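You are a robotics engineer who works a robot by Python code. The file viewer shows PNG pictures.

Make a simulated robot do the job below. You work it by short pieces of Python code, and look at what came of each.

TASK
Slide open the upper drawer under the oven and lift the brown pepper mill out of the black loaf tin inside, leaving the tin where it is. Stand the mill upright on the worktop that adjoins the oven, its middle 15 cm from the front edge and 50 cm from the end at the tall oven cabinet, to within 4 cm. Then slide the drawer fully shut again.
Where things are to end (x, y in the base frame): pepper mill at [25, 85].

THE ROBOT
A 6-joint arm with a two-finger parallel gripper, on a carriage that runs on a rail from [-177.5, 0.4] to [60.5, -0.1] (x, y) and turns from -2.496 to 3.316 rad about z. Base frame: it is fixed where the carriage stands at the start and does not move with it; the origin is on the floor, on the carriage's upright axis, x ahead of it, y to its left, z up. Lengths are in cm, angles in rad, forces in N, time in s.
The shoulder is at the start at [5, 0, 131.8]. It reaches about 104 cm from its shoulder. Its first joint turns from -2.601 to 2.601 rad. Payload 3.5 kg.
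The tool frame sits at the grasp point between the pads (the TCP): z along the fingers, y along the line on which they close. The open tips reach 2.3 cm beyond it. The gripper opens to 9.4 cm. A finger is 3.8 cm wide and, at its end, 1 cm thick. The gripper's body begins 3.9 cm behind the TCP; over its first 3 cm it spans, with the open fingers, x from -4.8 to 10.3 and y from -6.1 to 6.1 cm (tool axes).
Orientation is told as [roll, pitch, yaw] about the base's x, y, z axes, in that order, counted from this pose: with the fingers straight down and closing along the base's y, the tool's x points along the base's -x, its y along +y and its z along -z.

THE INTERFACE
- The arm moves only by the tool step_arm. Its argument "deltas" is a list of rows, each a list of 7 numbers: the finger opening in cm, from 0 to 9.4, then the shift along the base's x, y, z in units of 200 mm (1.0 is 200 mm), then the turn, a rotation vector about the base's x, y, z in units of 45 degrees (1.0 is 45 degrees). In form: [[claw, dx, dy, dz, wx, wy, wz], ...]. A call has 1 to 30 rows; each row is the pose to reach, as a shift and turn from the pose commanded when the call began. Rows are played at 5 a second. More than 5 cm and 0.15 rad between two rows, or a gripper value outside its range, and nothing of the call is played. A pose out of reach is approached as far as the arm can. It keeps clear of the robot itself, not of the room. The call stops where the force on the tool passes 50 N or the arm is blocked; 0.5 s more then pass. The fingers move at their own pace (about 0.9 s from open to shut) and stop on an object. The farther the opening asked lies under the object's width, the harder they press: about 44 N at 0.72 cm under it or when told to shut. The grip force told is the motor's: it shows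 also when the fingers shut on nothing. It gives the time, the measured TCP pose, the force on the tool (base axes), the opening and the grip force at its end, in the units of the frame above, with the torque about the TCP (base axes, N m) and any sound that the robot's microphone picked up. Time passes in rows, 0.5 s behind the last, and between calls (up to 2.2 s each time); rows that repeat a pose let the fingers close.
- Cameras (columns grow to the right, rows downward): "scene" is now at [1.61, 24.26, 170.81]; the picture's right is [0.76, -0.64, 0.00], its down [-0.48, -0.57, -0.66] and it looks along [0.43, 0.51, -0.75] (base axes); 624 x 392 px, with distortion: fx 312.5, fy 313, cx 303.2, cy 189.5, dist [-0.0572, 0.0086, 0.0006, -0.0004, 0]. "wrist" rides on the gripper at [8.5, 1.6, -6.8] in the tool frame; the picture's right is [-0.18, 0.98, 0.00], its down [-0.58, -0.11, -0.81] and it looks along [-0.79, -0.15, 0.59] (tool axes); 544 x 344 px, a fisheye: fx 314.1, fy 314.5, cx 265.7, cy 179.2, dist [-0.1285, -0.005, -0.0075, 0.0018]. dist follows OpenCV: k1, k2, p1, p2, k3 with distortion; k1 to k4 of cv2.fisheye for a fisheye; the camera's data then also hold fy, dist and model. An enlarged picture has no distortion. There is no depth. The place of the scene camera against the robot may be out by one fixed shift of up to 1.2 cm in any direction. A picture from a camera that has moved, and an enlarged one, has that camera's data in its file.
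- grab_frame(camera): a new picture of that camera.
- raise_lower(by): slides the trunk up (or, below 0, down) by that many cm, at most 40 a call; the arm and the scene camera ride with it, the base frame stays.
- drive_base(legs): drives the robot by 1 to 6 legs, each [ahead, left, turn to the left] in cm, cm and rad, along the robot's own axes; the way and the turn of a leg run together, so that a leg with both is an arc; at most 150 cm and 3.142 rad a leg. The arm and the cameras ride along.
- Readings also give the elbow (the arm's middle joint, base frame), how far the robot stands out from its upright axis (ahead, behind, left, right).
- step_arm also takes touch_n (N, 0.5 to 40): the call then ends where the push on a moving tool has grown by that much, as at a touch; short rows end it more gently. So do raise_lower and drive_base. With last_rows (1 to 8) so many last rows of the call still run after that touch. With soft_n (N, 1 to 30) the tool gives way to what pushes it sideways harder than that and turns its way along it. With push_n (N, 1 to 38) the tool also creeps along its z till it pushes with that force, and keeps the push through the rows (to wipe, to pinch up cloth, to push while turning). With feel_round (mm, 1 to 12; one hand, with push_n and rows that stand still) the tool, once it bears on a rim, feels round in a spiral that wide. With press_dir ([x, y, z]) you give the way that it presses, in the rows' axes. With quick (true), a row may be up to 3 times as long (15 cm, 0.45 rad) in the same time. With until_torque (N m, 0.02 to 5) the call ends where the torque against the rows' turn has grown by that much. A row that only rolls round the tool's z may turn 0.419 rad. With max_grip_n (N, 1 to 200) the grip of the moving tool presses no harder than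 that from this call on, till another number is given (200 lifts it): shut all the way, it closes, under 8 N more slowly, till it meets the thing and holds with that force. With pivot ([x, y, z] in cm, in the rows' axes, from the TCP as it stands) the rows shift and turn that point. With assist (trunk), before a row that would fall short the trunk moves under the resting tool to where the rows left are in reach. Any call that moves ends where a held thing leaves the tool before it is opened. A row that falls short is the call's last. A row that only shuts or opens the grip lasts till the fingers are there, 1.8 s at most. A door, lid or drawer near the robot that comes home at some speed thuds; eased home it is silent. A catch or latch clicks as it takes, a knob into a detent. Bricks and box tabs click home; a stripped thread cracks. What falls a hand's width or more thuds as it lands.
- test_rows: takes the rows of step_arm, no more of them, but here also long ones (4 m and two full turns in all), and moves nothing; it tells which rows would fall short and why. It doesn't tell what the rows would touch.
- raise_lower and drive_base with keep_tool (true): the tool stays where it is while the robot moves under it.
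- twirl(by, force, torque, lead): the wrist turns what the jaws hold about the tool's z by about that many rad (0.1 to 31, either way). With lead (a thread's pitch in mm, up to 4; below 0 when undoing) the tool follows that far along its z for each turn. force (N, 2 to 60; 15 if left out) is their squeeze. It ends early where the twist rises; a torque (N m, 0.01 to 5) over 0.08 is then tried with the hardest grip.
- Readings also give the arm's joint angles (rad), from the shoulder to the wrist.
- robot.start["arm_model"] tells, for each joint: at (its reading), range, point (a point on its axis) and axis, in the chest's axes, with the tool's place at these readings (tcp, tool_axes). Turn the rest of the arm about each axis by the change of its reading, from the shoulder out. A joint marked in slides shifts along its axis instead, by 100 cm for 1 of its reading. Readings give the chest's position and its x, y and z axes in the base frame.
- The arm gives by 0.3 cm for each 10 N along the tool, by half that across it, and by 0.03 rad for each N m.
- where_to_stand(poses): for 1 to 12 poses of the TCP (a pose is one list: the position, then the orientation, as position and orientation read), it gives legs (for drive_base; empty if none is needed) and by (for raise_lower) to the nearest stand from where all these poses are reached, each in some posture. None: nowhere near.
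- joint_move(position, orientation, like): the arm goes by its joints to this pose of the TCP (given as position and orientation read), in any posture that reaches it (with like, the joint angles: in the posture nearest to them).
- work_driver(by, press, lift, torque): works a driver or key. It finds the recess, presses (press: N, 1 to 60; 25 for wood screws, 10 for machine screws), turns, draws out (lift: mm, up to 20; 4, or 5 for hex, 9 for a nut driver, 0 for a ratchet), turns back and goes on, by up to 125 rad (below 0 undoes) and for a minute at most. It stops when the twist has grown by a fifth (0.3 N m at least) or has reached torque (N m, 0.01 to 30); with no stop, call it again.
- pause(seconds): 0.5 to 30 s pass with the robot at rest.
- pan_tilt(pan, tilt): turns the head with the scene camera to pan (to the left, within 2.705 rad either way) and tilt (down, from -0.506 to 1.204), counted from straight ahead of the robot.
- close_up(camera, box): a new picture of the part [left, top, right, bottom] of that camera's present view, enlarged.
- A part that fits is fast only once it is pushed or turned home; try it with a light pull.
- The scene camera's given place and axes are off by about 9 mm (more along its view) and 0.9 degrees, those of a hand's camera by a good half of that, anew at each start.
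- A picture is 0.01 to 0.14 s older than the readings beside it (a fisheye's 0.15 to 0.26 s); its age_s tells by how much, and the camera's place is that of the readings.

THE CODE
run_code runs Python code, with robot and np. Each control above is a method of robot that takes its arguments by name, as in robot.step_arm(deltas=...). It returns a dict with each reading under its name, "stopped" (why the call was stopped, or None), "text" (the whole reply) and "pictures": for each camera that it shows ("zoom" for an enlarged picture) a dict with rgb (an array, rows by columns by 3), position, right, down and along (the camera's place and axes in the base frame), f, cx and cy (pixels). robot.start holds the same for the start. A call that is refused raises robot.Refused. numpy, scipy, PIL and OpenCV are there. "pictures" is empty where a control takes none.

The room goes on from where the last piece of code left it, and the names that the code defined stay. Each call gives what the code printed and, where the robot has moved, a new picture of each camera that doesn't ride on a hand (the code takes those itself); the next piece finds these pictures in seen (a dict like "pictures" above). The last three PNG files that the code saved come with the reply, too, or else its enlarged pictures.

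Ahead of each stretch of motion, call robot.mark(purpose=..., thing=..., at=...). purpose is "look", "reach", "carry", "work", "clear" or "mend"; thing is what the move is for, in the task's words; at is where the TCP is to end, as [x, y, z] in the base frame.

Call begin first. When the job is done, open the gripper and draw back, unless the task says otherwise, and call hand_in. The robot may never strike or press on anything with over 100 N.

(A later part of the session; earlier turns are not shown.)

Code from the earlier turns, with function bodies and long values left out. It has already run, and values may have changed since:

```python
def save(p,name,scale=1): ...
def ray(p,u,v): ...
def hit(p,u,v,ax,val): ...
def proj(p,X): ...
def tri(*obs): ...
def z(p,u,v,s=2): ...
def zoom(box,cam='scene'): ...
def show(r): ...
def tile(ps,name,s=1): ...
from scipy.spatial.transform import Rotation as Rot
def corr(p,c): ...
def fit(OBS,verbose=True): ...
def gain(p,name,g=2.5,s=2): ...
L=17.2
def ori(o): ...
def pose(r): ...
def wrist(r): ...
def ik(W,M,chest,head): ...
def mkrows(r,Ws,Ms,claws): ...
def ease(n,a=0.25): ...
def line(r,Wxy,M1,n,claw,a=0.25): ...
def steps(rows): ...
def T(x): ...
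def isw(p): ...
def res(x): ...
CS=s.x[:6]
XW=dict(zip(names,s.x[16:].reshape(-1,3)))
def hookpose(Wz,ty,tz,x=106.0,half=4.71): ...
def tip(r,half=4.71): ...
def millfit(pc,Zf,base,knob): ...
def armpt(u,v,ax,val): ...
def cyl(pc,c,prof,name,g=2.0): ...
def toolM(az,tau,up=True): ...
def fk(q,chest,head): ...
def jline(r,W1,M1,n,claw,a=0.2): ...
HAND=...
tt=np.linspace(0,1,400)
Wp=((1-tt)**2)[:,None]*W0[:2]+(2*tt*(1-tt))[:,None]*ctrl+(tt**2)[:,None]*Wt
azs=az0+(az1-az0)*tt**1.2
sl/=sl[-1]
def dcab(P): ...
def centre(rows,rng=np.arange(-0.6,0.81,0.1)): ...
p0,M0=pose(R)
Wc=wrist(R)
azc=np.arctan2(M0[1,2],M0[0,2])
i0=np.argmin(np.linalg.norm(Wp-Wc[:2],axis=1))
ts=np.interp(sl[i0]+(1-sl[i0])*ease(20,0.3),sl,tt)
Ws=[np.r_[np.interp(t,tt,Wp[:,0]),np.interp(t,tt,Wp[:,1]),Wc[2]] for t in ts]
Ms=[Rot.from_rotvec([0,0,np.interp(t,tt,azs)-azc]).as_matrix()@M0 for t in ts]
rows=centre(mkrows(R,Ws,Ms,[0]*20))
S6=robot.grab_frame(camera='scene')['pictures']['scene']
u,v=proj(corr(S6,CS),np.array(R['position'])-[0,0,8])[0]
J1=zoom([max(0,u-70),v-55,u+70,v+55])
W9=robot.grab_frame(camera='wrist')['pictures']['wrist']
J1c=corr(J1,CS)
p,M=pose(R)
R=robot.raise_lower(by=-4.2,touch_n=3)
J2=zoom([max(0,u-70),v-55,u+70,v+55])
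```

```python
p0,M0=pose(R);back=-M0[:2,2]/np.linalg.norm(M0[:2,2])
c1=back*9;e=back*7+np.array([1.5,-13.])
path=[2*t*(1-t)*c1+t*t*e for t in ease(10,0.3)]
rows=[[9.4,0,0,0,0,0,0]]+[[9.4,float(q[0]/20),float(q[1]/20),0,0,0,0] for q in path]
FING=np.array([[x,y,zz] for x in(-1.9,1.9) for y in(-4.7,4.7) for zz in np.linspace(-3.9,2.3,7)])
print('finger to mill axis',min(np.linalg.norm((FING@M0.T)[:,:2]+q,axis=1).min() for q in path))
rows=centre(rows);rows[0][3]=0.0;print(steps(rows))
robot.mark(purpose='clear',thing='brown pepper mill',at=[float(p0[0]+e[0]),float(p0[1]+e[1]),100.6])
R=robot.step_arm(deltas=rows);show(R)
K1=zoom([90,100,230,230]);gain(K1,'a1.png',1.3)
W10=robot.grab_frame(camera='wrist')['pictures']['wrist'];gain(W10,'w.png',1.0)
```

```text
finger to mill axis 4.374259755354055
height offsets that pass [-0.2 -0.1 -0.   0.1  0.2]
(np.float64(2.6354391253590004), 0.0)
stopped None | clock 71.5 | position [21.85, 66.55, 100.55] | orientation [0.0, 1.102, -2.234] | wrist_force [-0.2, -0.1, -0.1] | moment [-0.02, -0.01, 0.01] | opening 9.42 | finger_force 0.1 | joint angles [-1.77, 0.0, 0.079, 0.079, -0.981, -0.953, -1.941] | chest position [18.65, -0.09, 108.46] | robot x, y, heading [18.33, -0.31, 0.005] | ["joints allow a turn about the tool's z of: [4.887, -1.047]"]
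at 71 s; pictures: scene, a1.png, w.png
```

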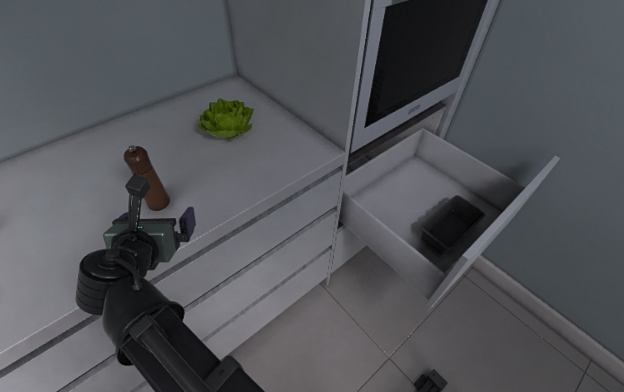

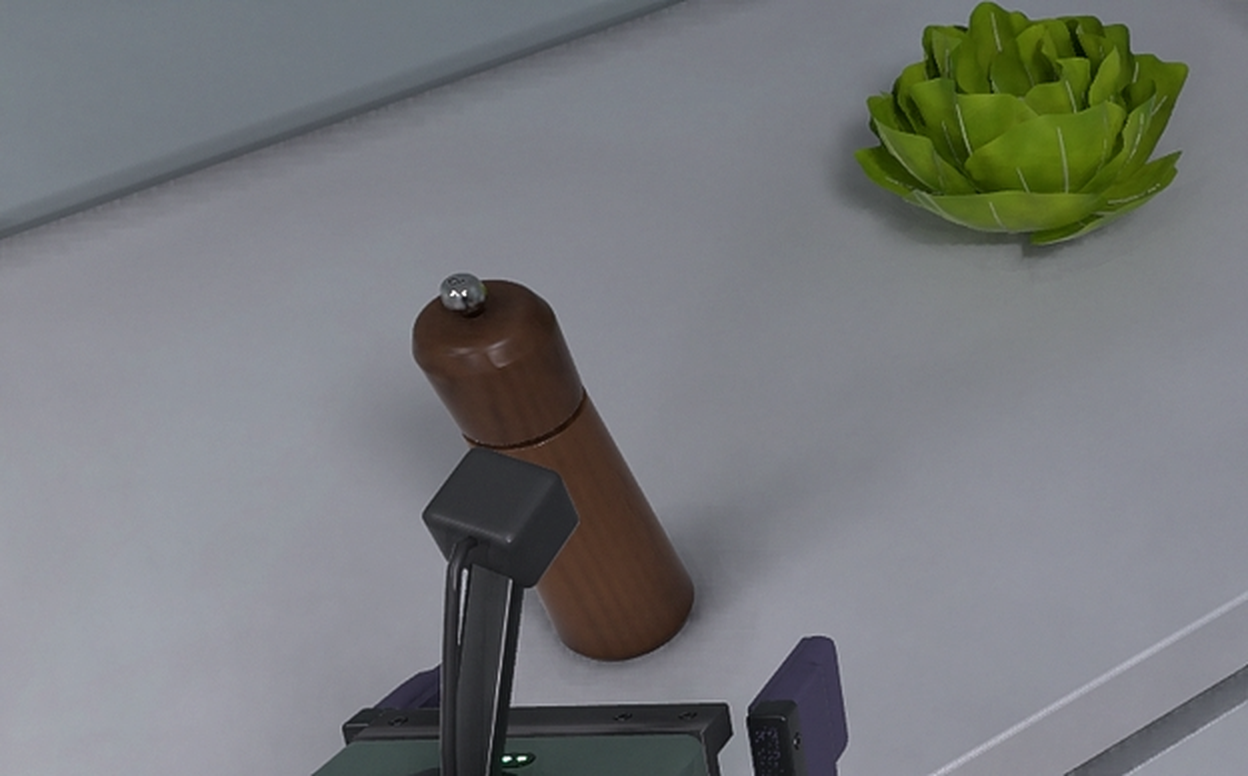

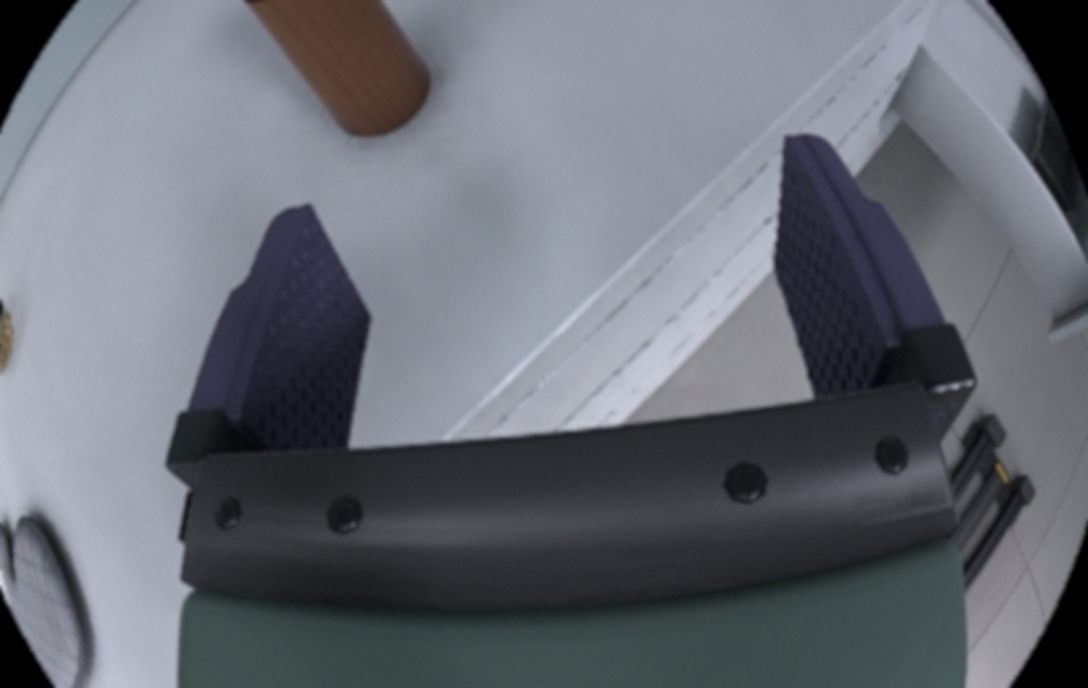

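```python
MP=toolM(np.radians(90),np.radians(60),up=False)
WP=np.array([93.0,7.0])
Ws,Ms,cl=jline(R,WP,MP,30,9.4,a=0.2)
rows=mkrows(R,Ws,Ms,cl);print(steps(rows))
Ps=[W+L*M[:,2]+HAND@M.T for W,M in zip(Ws,Ms)]
print('lowest',min(P[:,2].min() for P in Ps),'max y',max(P[:,1].max() for P in Ps),'cab',min(dcab(P) for P in Ps),'mill',min(np.linalg.norm(P[:,:2]-[24.8,85.1],axis=1).min() for P in Ps))
print('end max y',Ps[-1][:,1].max(),ik(Ws[-1],MP,R['chest position'],0),ik(np.array([93,52.6,0]),MP,R['chest position'],0))
rows=centre(rows)
if rows and steps(rows)[0]<5 and steps(rows)[1]<0.15 and min(P[:,2].min() for P in Ps)>83:
    robot.mark(purpose='reach',thing='upper drawer under the oven',at=[93,21.9,75])
    R=robot.step_arm(deltas=rows);show(R);print(wrist(R))
    if np.linalg.norm(wrist(R)[:2]-WP)<0.7:
        R=robot.raise_lower(by=round(83.6-wrist(R)[2],1));show(R)
        W11=robot.grab_frame(camera='wrist')['pictures']['wrist'];gain(W11,'w.png',1.0)
        K2=zoom([420,60,624,260]);gain(K2,'a1.png',1.5)
```

```text
(np.float64(3.8765045942672067), 0.12626232262081596)
lowest 87.92430100399694 max y 72.92345423309685 cab 11.185698051091672 mill 12.275977756054203
end max y 24.83749537379655 [-0.1  69.71  1.04 -1.48 -1.52] [-0.65 87.1   0.94 -1.02 -1.21]
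height offsets that pass [-0.1 -0. ]
stopped None | clock 76.4 | position [76.16, 46.17, 93.15] | orientation [-0.288, -0.38, 2.283] | wrist_force [-0.2, 0.3, 0.6] | moment [0.02, 0.01, -0.01] | opening 9.42 | finger_force 0.1 | joint angles [-0.625, 0.0, 0.127, 0.127, 0.403, -1.316, -1.651] | chest position [18.65, -0.09, 108.48] | robot x, y, heading [18.33, -0.31, 0.005] | ["out of reach, approached as far as the arm can: row 20 (row 20: the arm can't take that pose from this posture; short by 1.1 cm and 0.035 rad)", "joints allow a turn about the tool's z of: [4.538, -1.222]"]
[ 76.46  38.35 108.47]
at 76 s; pictures: scene
```

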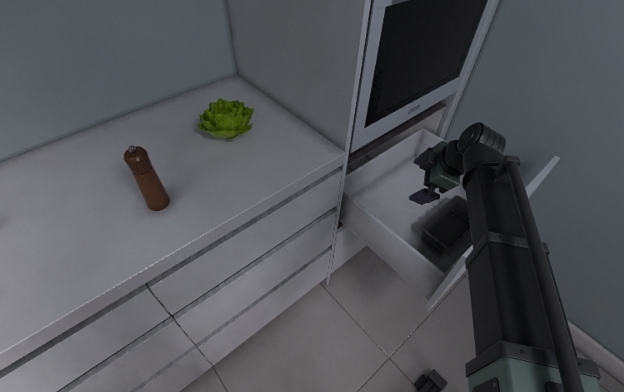

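```python
import re
def fails(rows):
    t=robot.test_rows(deltas=rows)['text']
    if t.startswith('every'): return []
    return [int(x)-1 for x in re.match(r'would fall short: row ([\d, ]+)',t).group(1).replace(' ','').split(',') if x]
def tune(rows,rng=np.arange(-0.7,0.71,0.1)):
    n=len(rows);ok=np.ones((len(rng),n),bool)
    for j,dz in enumerate(rng):
        ok[j,fails([r[:3]+[float(r[3]+dz/20)]+r[4:] for r in rows])]=False
    lo=np.array([rng[ok[:,i]].min() if ok[:,i].any() else np.nan for i in range(n)]);hi=np.array([rng[ok[:,i]].max() if ok[:,i].any() else np.nan for i in range(n)])
    mid=(lo+hi)/2;g=~np.isnan(mid);c=np.polyval(np.polyfit(np.arange(n)[g],mid[g],min(3,n-1)),np.arange(n))
    print('lo',lo,'\nhi',hi,'\nuse',c)
    out=[r[:3]+[float(r[3]+d/20)]+r[4:] for r,d in zip(rows,c)]
    print('fails',fails(out));return out
Ws,Ms,cl=jline(R,WP,MP,14,9.4,a=0.25)
rows=tune(mkrows(R,Ws,Ms,cl));print(steps(rows))
```

```text
lo [-0.3 -0.3 -0.3 -0.4 -0.3 -0.3 -0.3 -0.4 -0.4 -0.4 -0.4 -0.4 -0.5 -0.6] 
hi [ 0.1  0.1  0.1  0.1  0.2  0.1  0.1  0.1  0.1  0.1  0.1  0.1 -0.  -0. ] 
use [-0.1  -0.1  -0.11 -0.11 -0.11 -0.11 -0.11 -0.11 -0.12 -0.14 -0.16 -0.2
 -0.24 -0.29]
fails []
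(np.float64(2.9003408542035296), 0.07930139477721217)
at 76 s; pictures: scene
```

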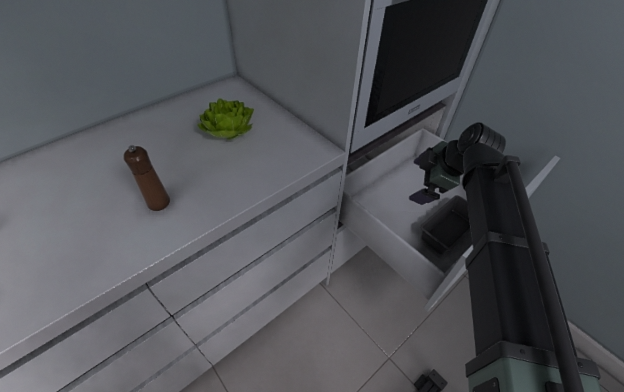

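```python
robot.mark(purpose='reach',thing='upper drawer under the oven',at=[93,21.9,75])
R=robot.step_arm(deltas=rows);show(R);print(wrist(R))
p,M=pose(R);print('hand max y',(p+HAND@M.T)[:,1].max())
if np.linalg.norm(wrist(R)[:2]-WP)<0.8 and (p+HAND@M.T)[:,1].max()<26:
    R=robot.raise_lower(by=round(83.6-wrist(R)[2],1));show(R)
    W11=robot.grab_frame(camera='wrist')['pictures']['wrist'];gain(W11,'w.png',1.0)
    K2=zoom([420,60,624,260]);gain(K2,'a1.png',1.5)
```

```text
stopped None | clock 79.5 | position [93.1, 21.93, 99.95] | orientation [0.005, -1.056, 1.567] | wrist_force [0.3, 0.1, 0.4] | moment [0.03, 0.0, 0.0] | opening 9.42 | finger_force 0.0 | joint angles [-0.098, 0.0, 0.148, 0.148, 1.054, -1.482, -1.518] | chest position [18.66, -0.1, 108.4] | robot x, y, heading [18.33, -0.31, 0.005] | ["joints allow a turn about the tool's z of: [4.538, -1.396]"]
[ 93.13   6.96 108.42]
hand max y 24.870603565833378
stopped None | clock 82.7 | position [92.93, 21.93, 74.89] | orientation [0.004, -1.055, 1.567] | wrist_force [0.1, 0.1, -0.2] | moment [0.04, 0.01, -0.01] | opening 9.42 | finger_force 0.0 | joint angles [-0.099, 0.0, 0.148, 0.148, 1.052, -1.482, -1.518] | chest position [18.71, -0.06, 83.48] | robot x, y, heading [18.33, -0.31, 0.005] | []
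at 83 s; pictures: scene, w.png, a1.png
```

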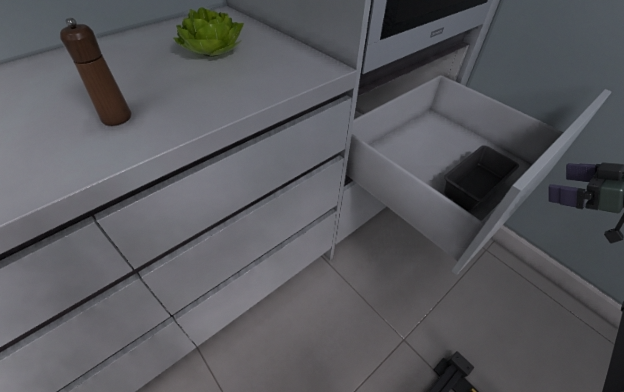

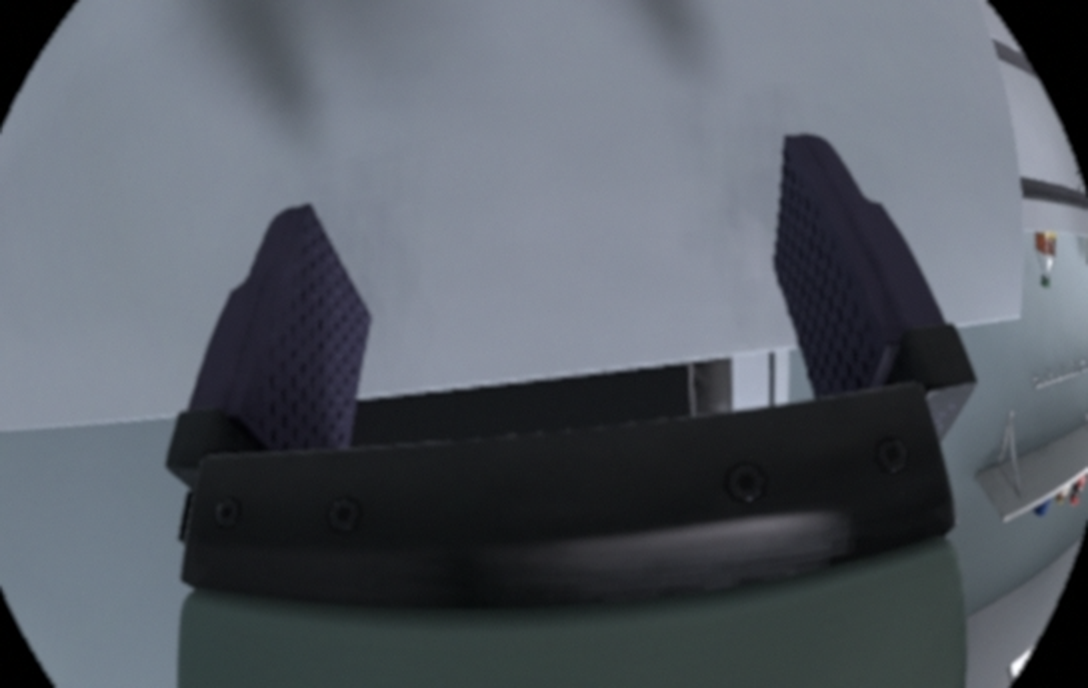

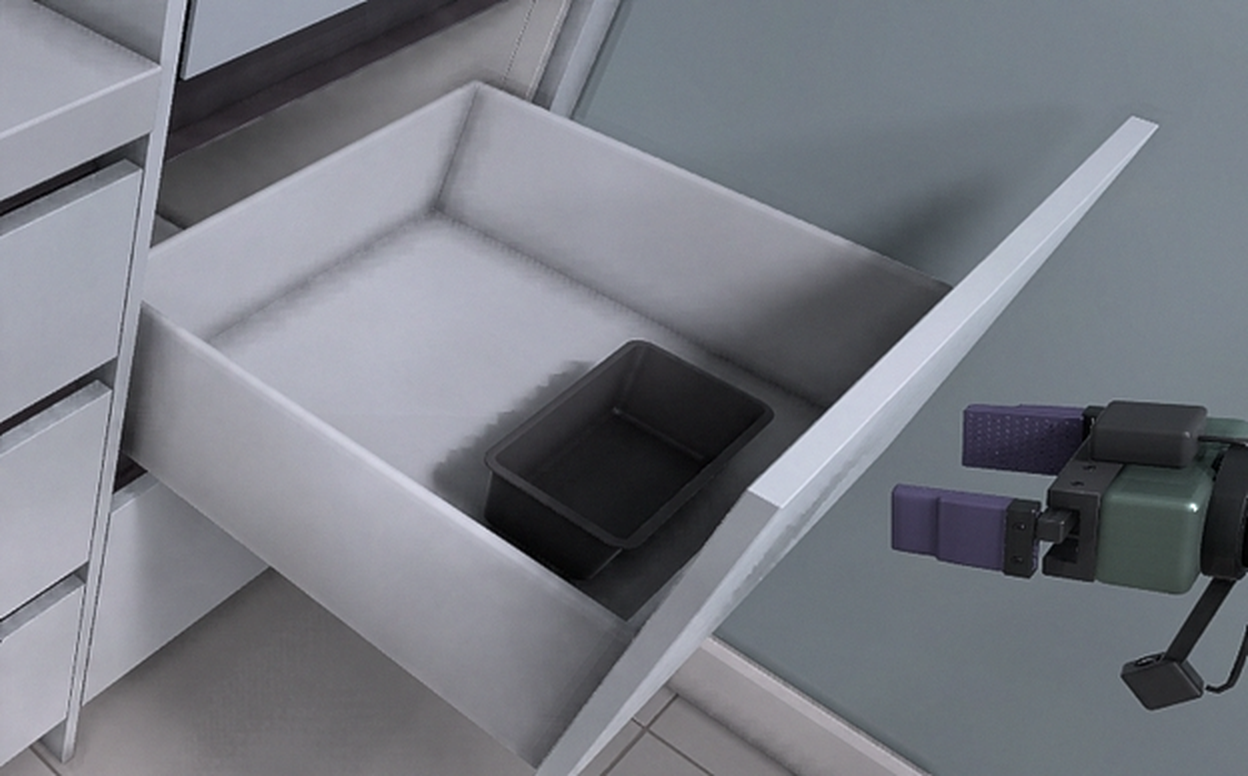

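```python
v=np.interp(np.arange(30),[0,2,5,10,23,29],[0.4,0.75,0.75,2.0,2.0,0.4]);s=np.cumsum(v)/v.sum()*42.3
rows=tune([[9.4,0,float(d/20),0,0,0,0] for d in s])
robot.mark(purpose='work',thing='upper drawer under the oven',at=[93,67.1,74.9])
R=robot.step_arm(deltas=rows);show(R)
p,M=pose(R);ty=(p+HAND@M.T)[:,1].max();print('tip y',ty)
if R['stopped'] is None and ty>66:
    d=70.5-ty;rows=tune([[9.4,0,float(d*t/20),0,0,0,0] for t in np.linspace(0,1,13)[1:]])
    R=robot.step_arm(deltas=rows,touch_n=12);show(R)
    p,M=pose(R);print('tip y',(p+HAND@M.T)[:,1].max())
K3=zoom([325,55,405,115]);gain(K3,'a1.png',1.4)
W12=robot.grab_frame(camera='wrist')['pictures']['wrist'];gain(W12,'w.png',1.0)
```

```text
lo [-0.3 -0.3 -0.3 -0.3 -0.2 -0.2 -0.2 -0.3 -0.2 -0.3 -0.2 -0.3 -0.3 -0.4
 -0.4 -0.5 -0.4 -0.4 -0.4 -0.3 -0.4 -0.4 -0.4 -0.4 -0.5 -0.4 -0.4 -0.3
 -0.3 -0.4] 
hi [0.2 0.2 0.3 0.3 0.3 0.3 0.3 0.3 0.3 0.3 0.3 0.3 0.2 0.2 0.2 0.1 0.1 0.1
 0.1 0.2 0.1 0.2 0.2 0.2 0.1 0.1 0.1 0.2 0.2 0.2] 
use [-0.04 -0.02  0.    0.01  0.02  0.02  0.02  0.02  0.01  0.   -0.01 -0.02
 -0.04 -0.06 -0.07 -0.09 -0.1  -0.12 -0.13 -0.14 -0.15 -0.15 -0.15 -0.15
 -0.15 -0.14 -0.12 -0.1  -0.07 -0.04]
fails []
stopped None | clock 88.9 | position [93.07, 64.23, 75.08] | orientation [0.004, -1.055, 1.567] | wrist_force [0.5, -4.8, -0.6] | moment [0.01, -0.02, -0.06] | opening 9.42 | finger_force 0.0 | joint angles [-0.614, 0.0, 0.225, 0.225, 0.962, -1.042, -1.23] | chest position [18.71, -0.08, 83.52] | robot x, y, heading [18.33, -0.31, 0.005] | ["joints allow a turn about the tool's z of: [4.189, -1.745]"]
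tip y 67.16973794079938
lo [-0.2 -0.2 -0.2 -0.2 -0.2 -0.2 -0.2 -0.2 -0.2 -0.2 -0.2 -0.2] 
hi [0.3 0.3 0.3 0.3 0.3 0.3 0.3 0.3 0.3 0.3 0.3 0.3] 
use [0.05 0.05 0.05 0.05 0.05 0.05 0.05 0.05 0.05 0.05 0.05 0.05]
fails []
stopped stopped in row 12: the force on the tool changed by as much as was asked; the commanded pose now lies on the row's line, as far along as the tool got | clock 92.0 | position [92.96, 66.95, 75.02] | orientation [0.003, -1.052, 1.567] | wrist_force [-1.2, -4.0, -0.7] | moment [0.0, 0.05, -0.07] | opening 9.42 | finger_force 0.1 | joint angles [-0.641, 0.0, 0.234, 0.234, 0.951, -1.021, -1.213] | chest position [18.7, -0.08, 83.53] | robot x, y, heading [18.33, -0.3, 0.005] | ["joints allow a turn about the tool's z of: [4.189, -1.745]", 'heard: click', "stopped in row 12: the force on the tool changed by as much as was asked; the commanded pose now lies on the row's line, as far along as the tool got"]
tip y 69.8963493985227
at 92 s; pictures: scene, a1.png, w.png
```

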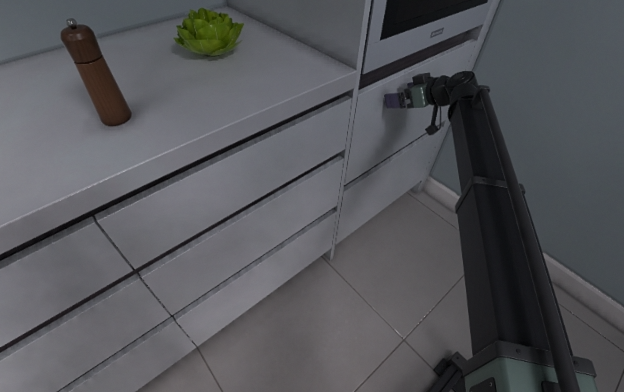

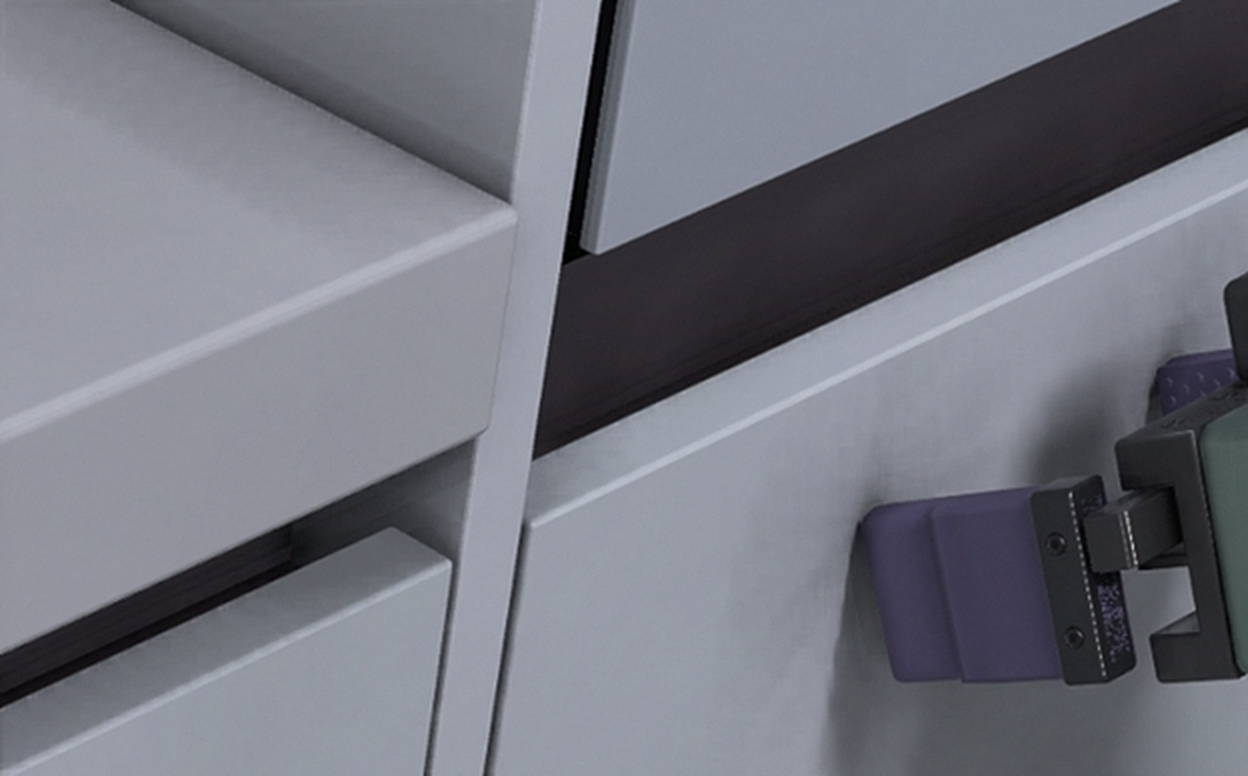

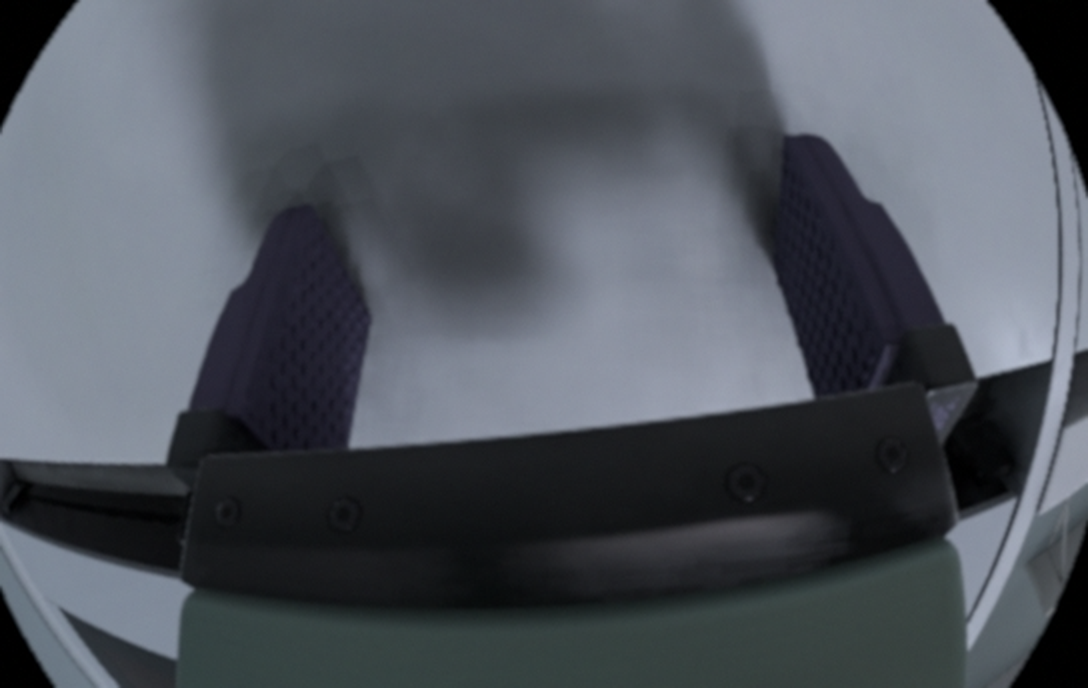

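```python
rows=tune([[9.4,float(-6*t/20),float(-20*t/20),0,0,0,0] for t in ease(9,0.3)])
robot.mark(purpose='clear',thing='upper drawer under the oven',at=[87,47,75])
R=robot.step_arm(deltas=rows);show(R)
N1=zoom([325,55,405,115]);gain(N1,'a1.png',1.4)
N2=zoom([40,10,180,140]);N2c=corr(N2,CS)
cyl(N2c,[24.8,85.1],[(87.2,2.9),(104.1,0.75)],'a2.png',1.3)
N3=zoom([330,0,520,260]);gain(N3,'a3.png',1.3)
N1c=corr(N1,CS)
print('drawer corner at start projects to',proj(N1c,XW['drTL'])[0]*2+.5,' 3 mm open would be',proj(N1c,XW['drTL']-[0,0.3,0])[0]*2+.5,'oven corner',proj(N1c,XW['ovBL'])[0]*2+.5)
```

```text
lo [-0.3 -0.4 -0.3 -0.3 -0.2 -0.2 -0.3 -0.3 -0.3] 
hi [0.2 0.2 0.2 0.2 0.3 0.3 0.3 0.2 0.3] 
use [-0.07 -0.07 -0.05 -0.02 -0.    0.02  0.02  0.01 -0.03]
fails []
stopped None | clock 94.8 | position [87.1, 46.86, 75.07] | orientation [0.003, -1.052, 1.567] | wrist_force [-0.3, -0.8, 0.7] | moment [0.04, 0.0, 0.04] | opening 9.42 | finger_force 0.0 | joint angles [-0.463, 0.0, 0.155, 0.155, 1.004, -1.169, -1.325] | chest position [18.71, -0.07, 83.52] | robot x, y, heading [18.33, -0.31, 0.005] | ["joints allow a turn about the tool's z of: [4.189, -1.571]"]
drawer corner at start projects to [532.28 524.34]  3 mm open would be [543.23 530.52] oven corner [596.8  253.66]
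at 95 s; pictures: scene, a1.png, a2.png, a3.png
```

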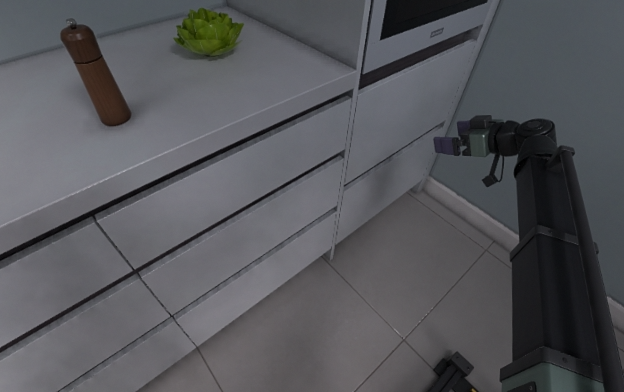

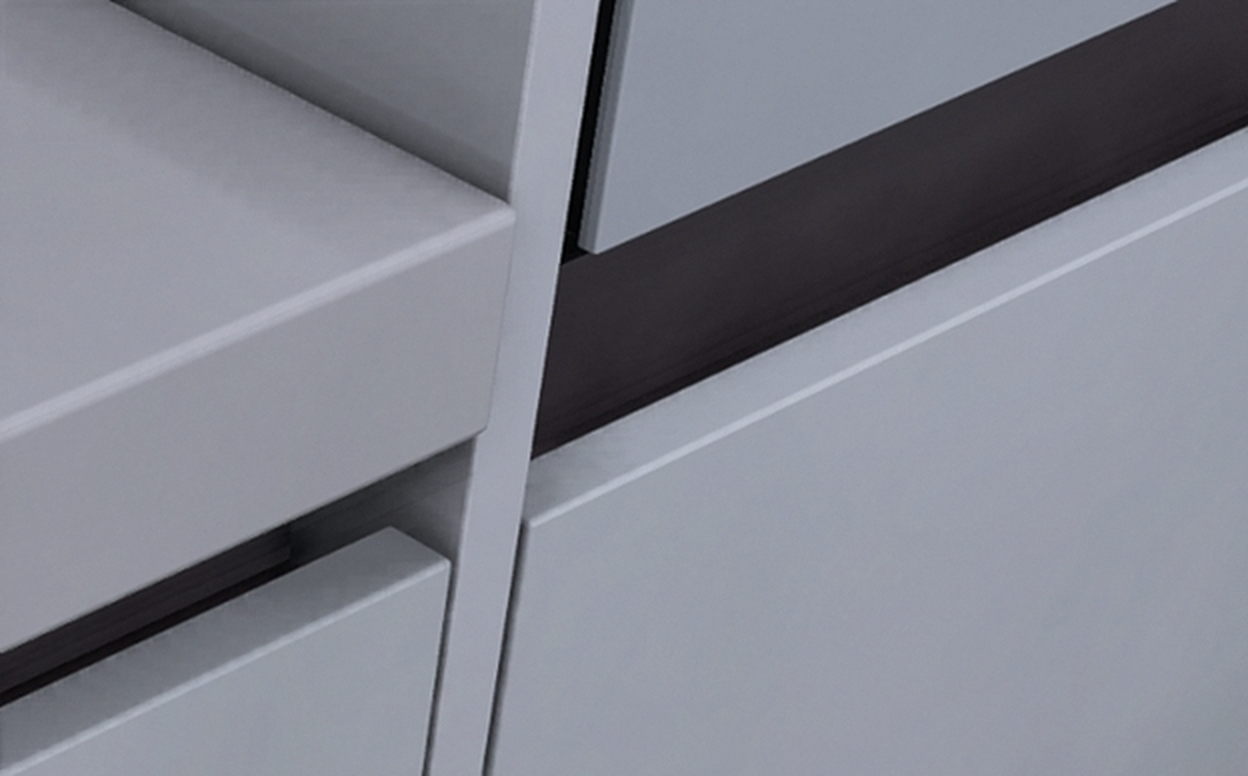

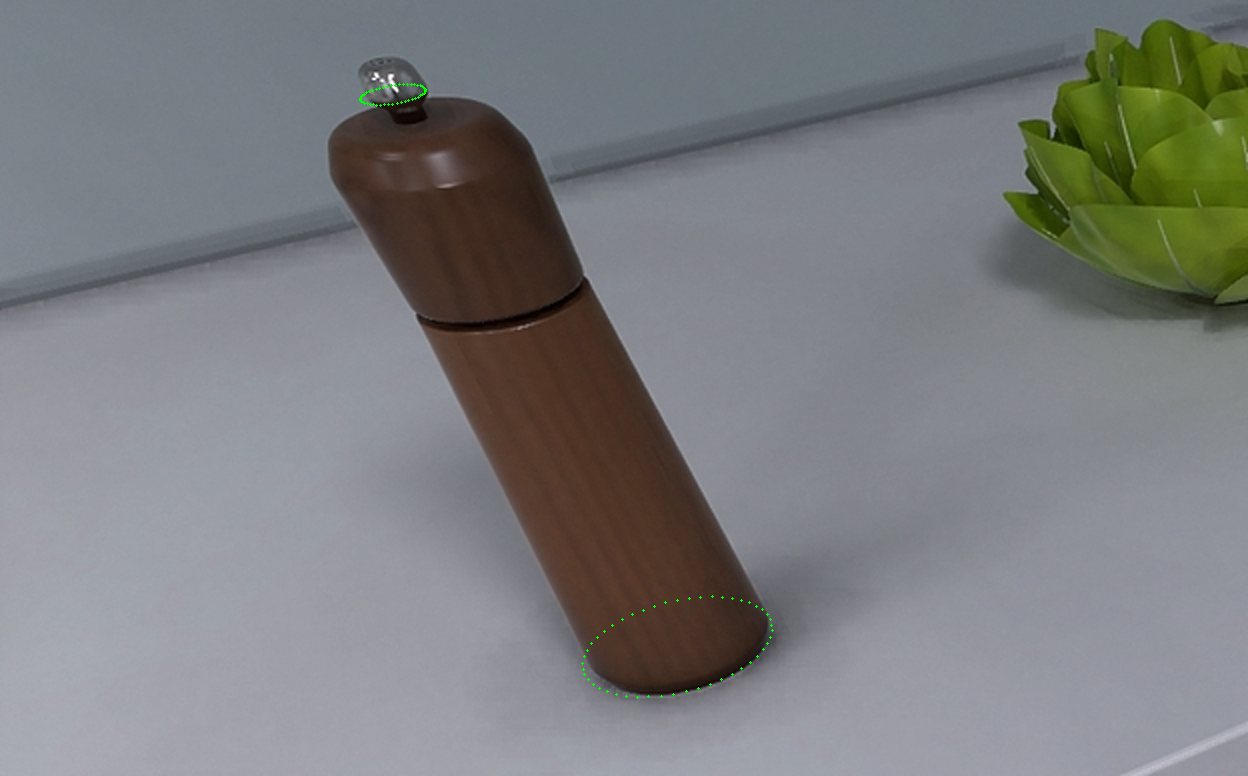

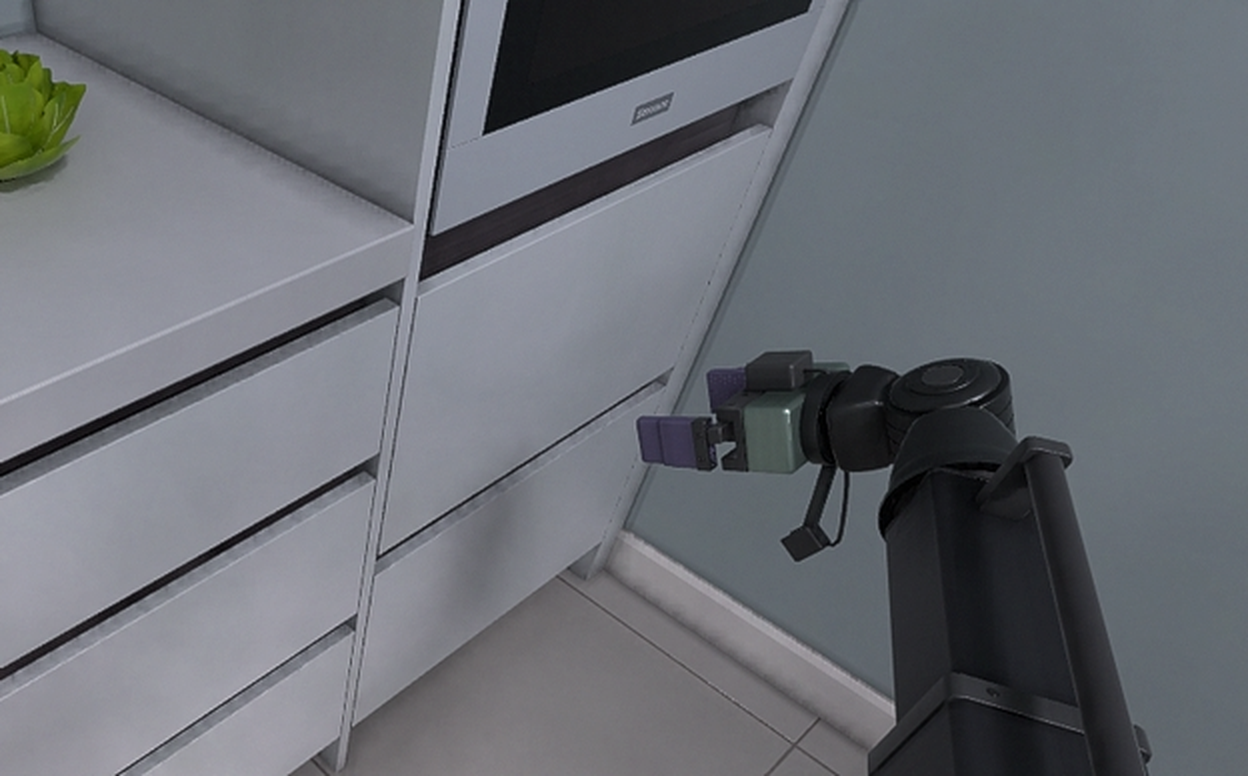

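Request:
hand_in()

```text
Handed in.
```

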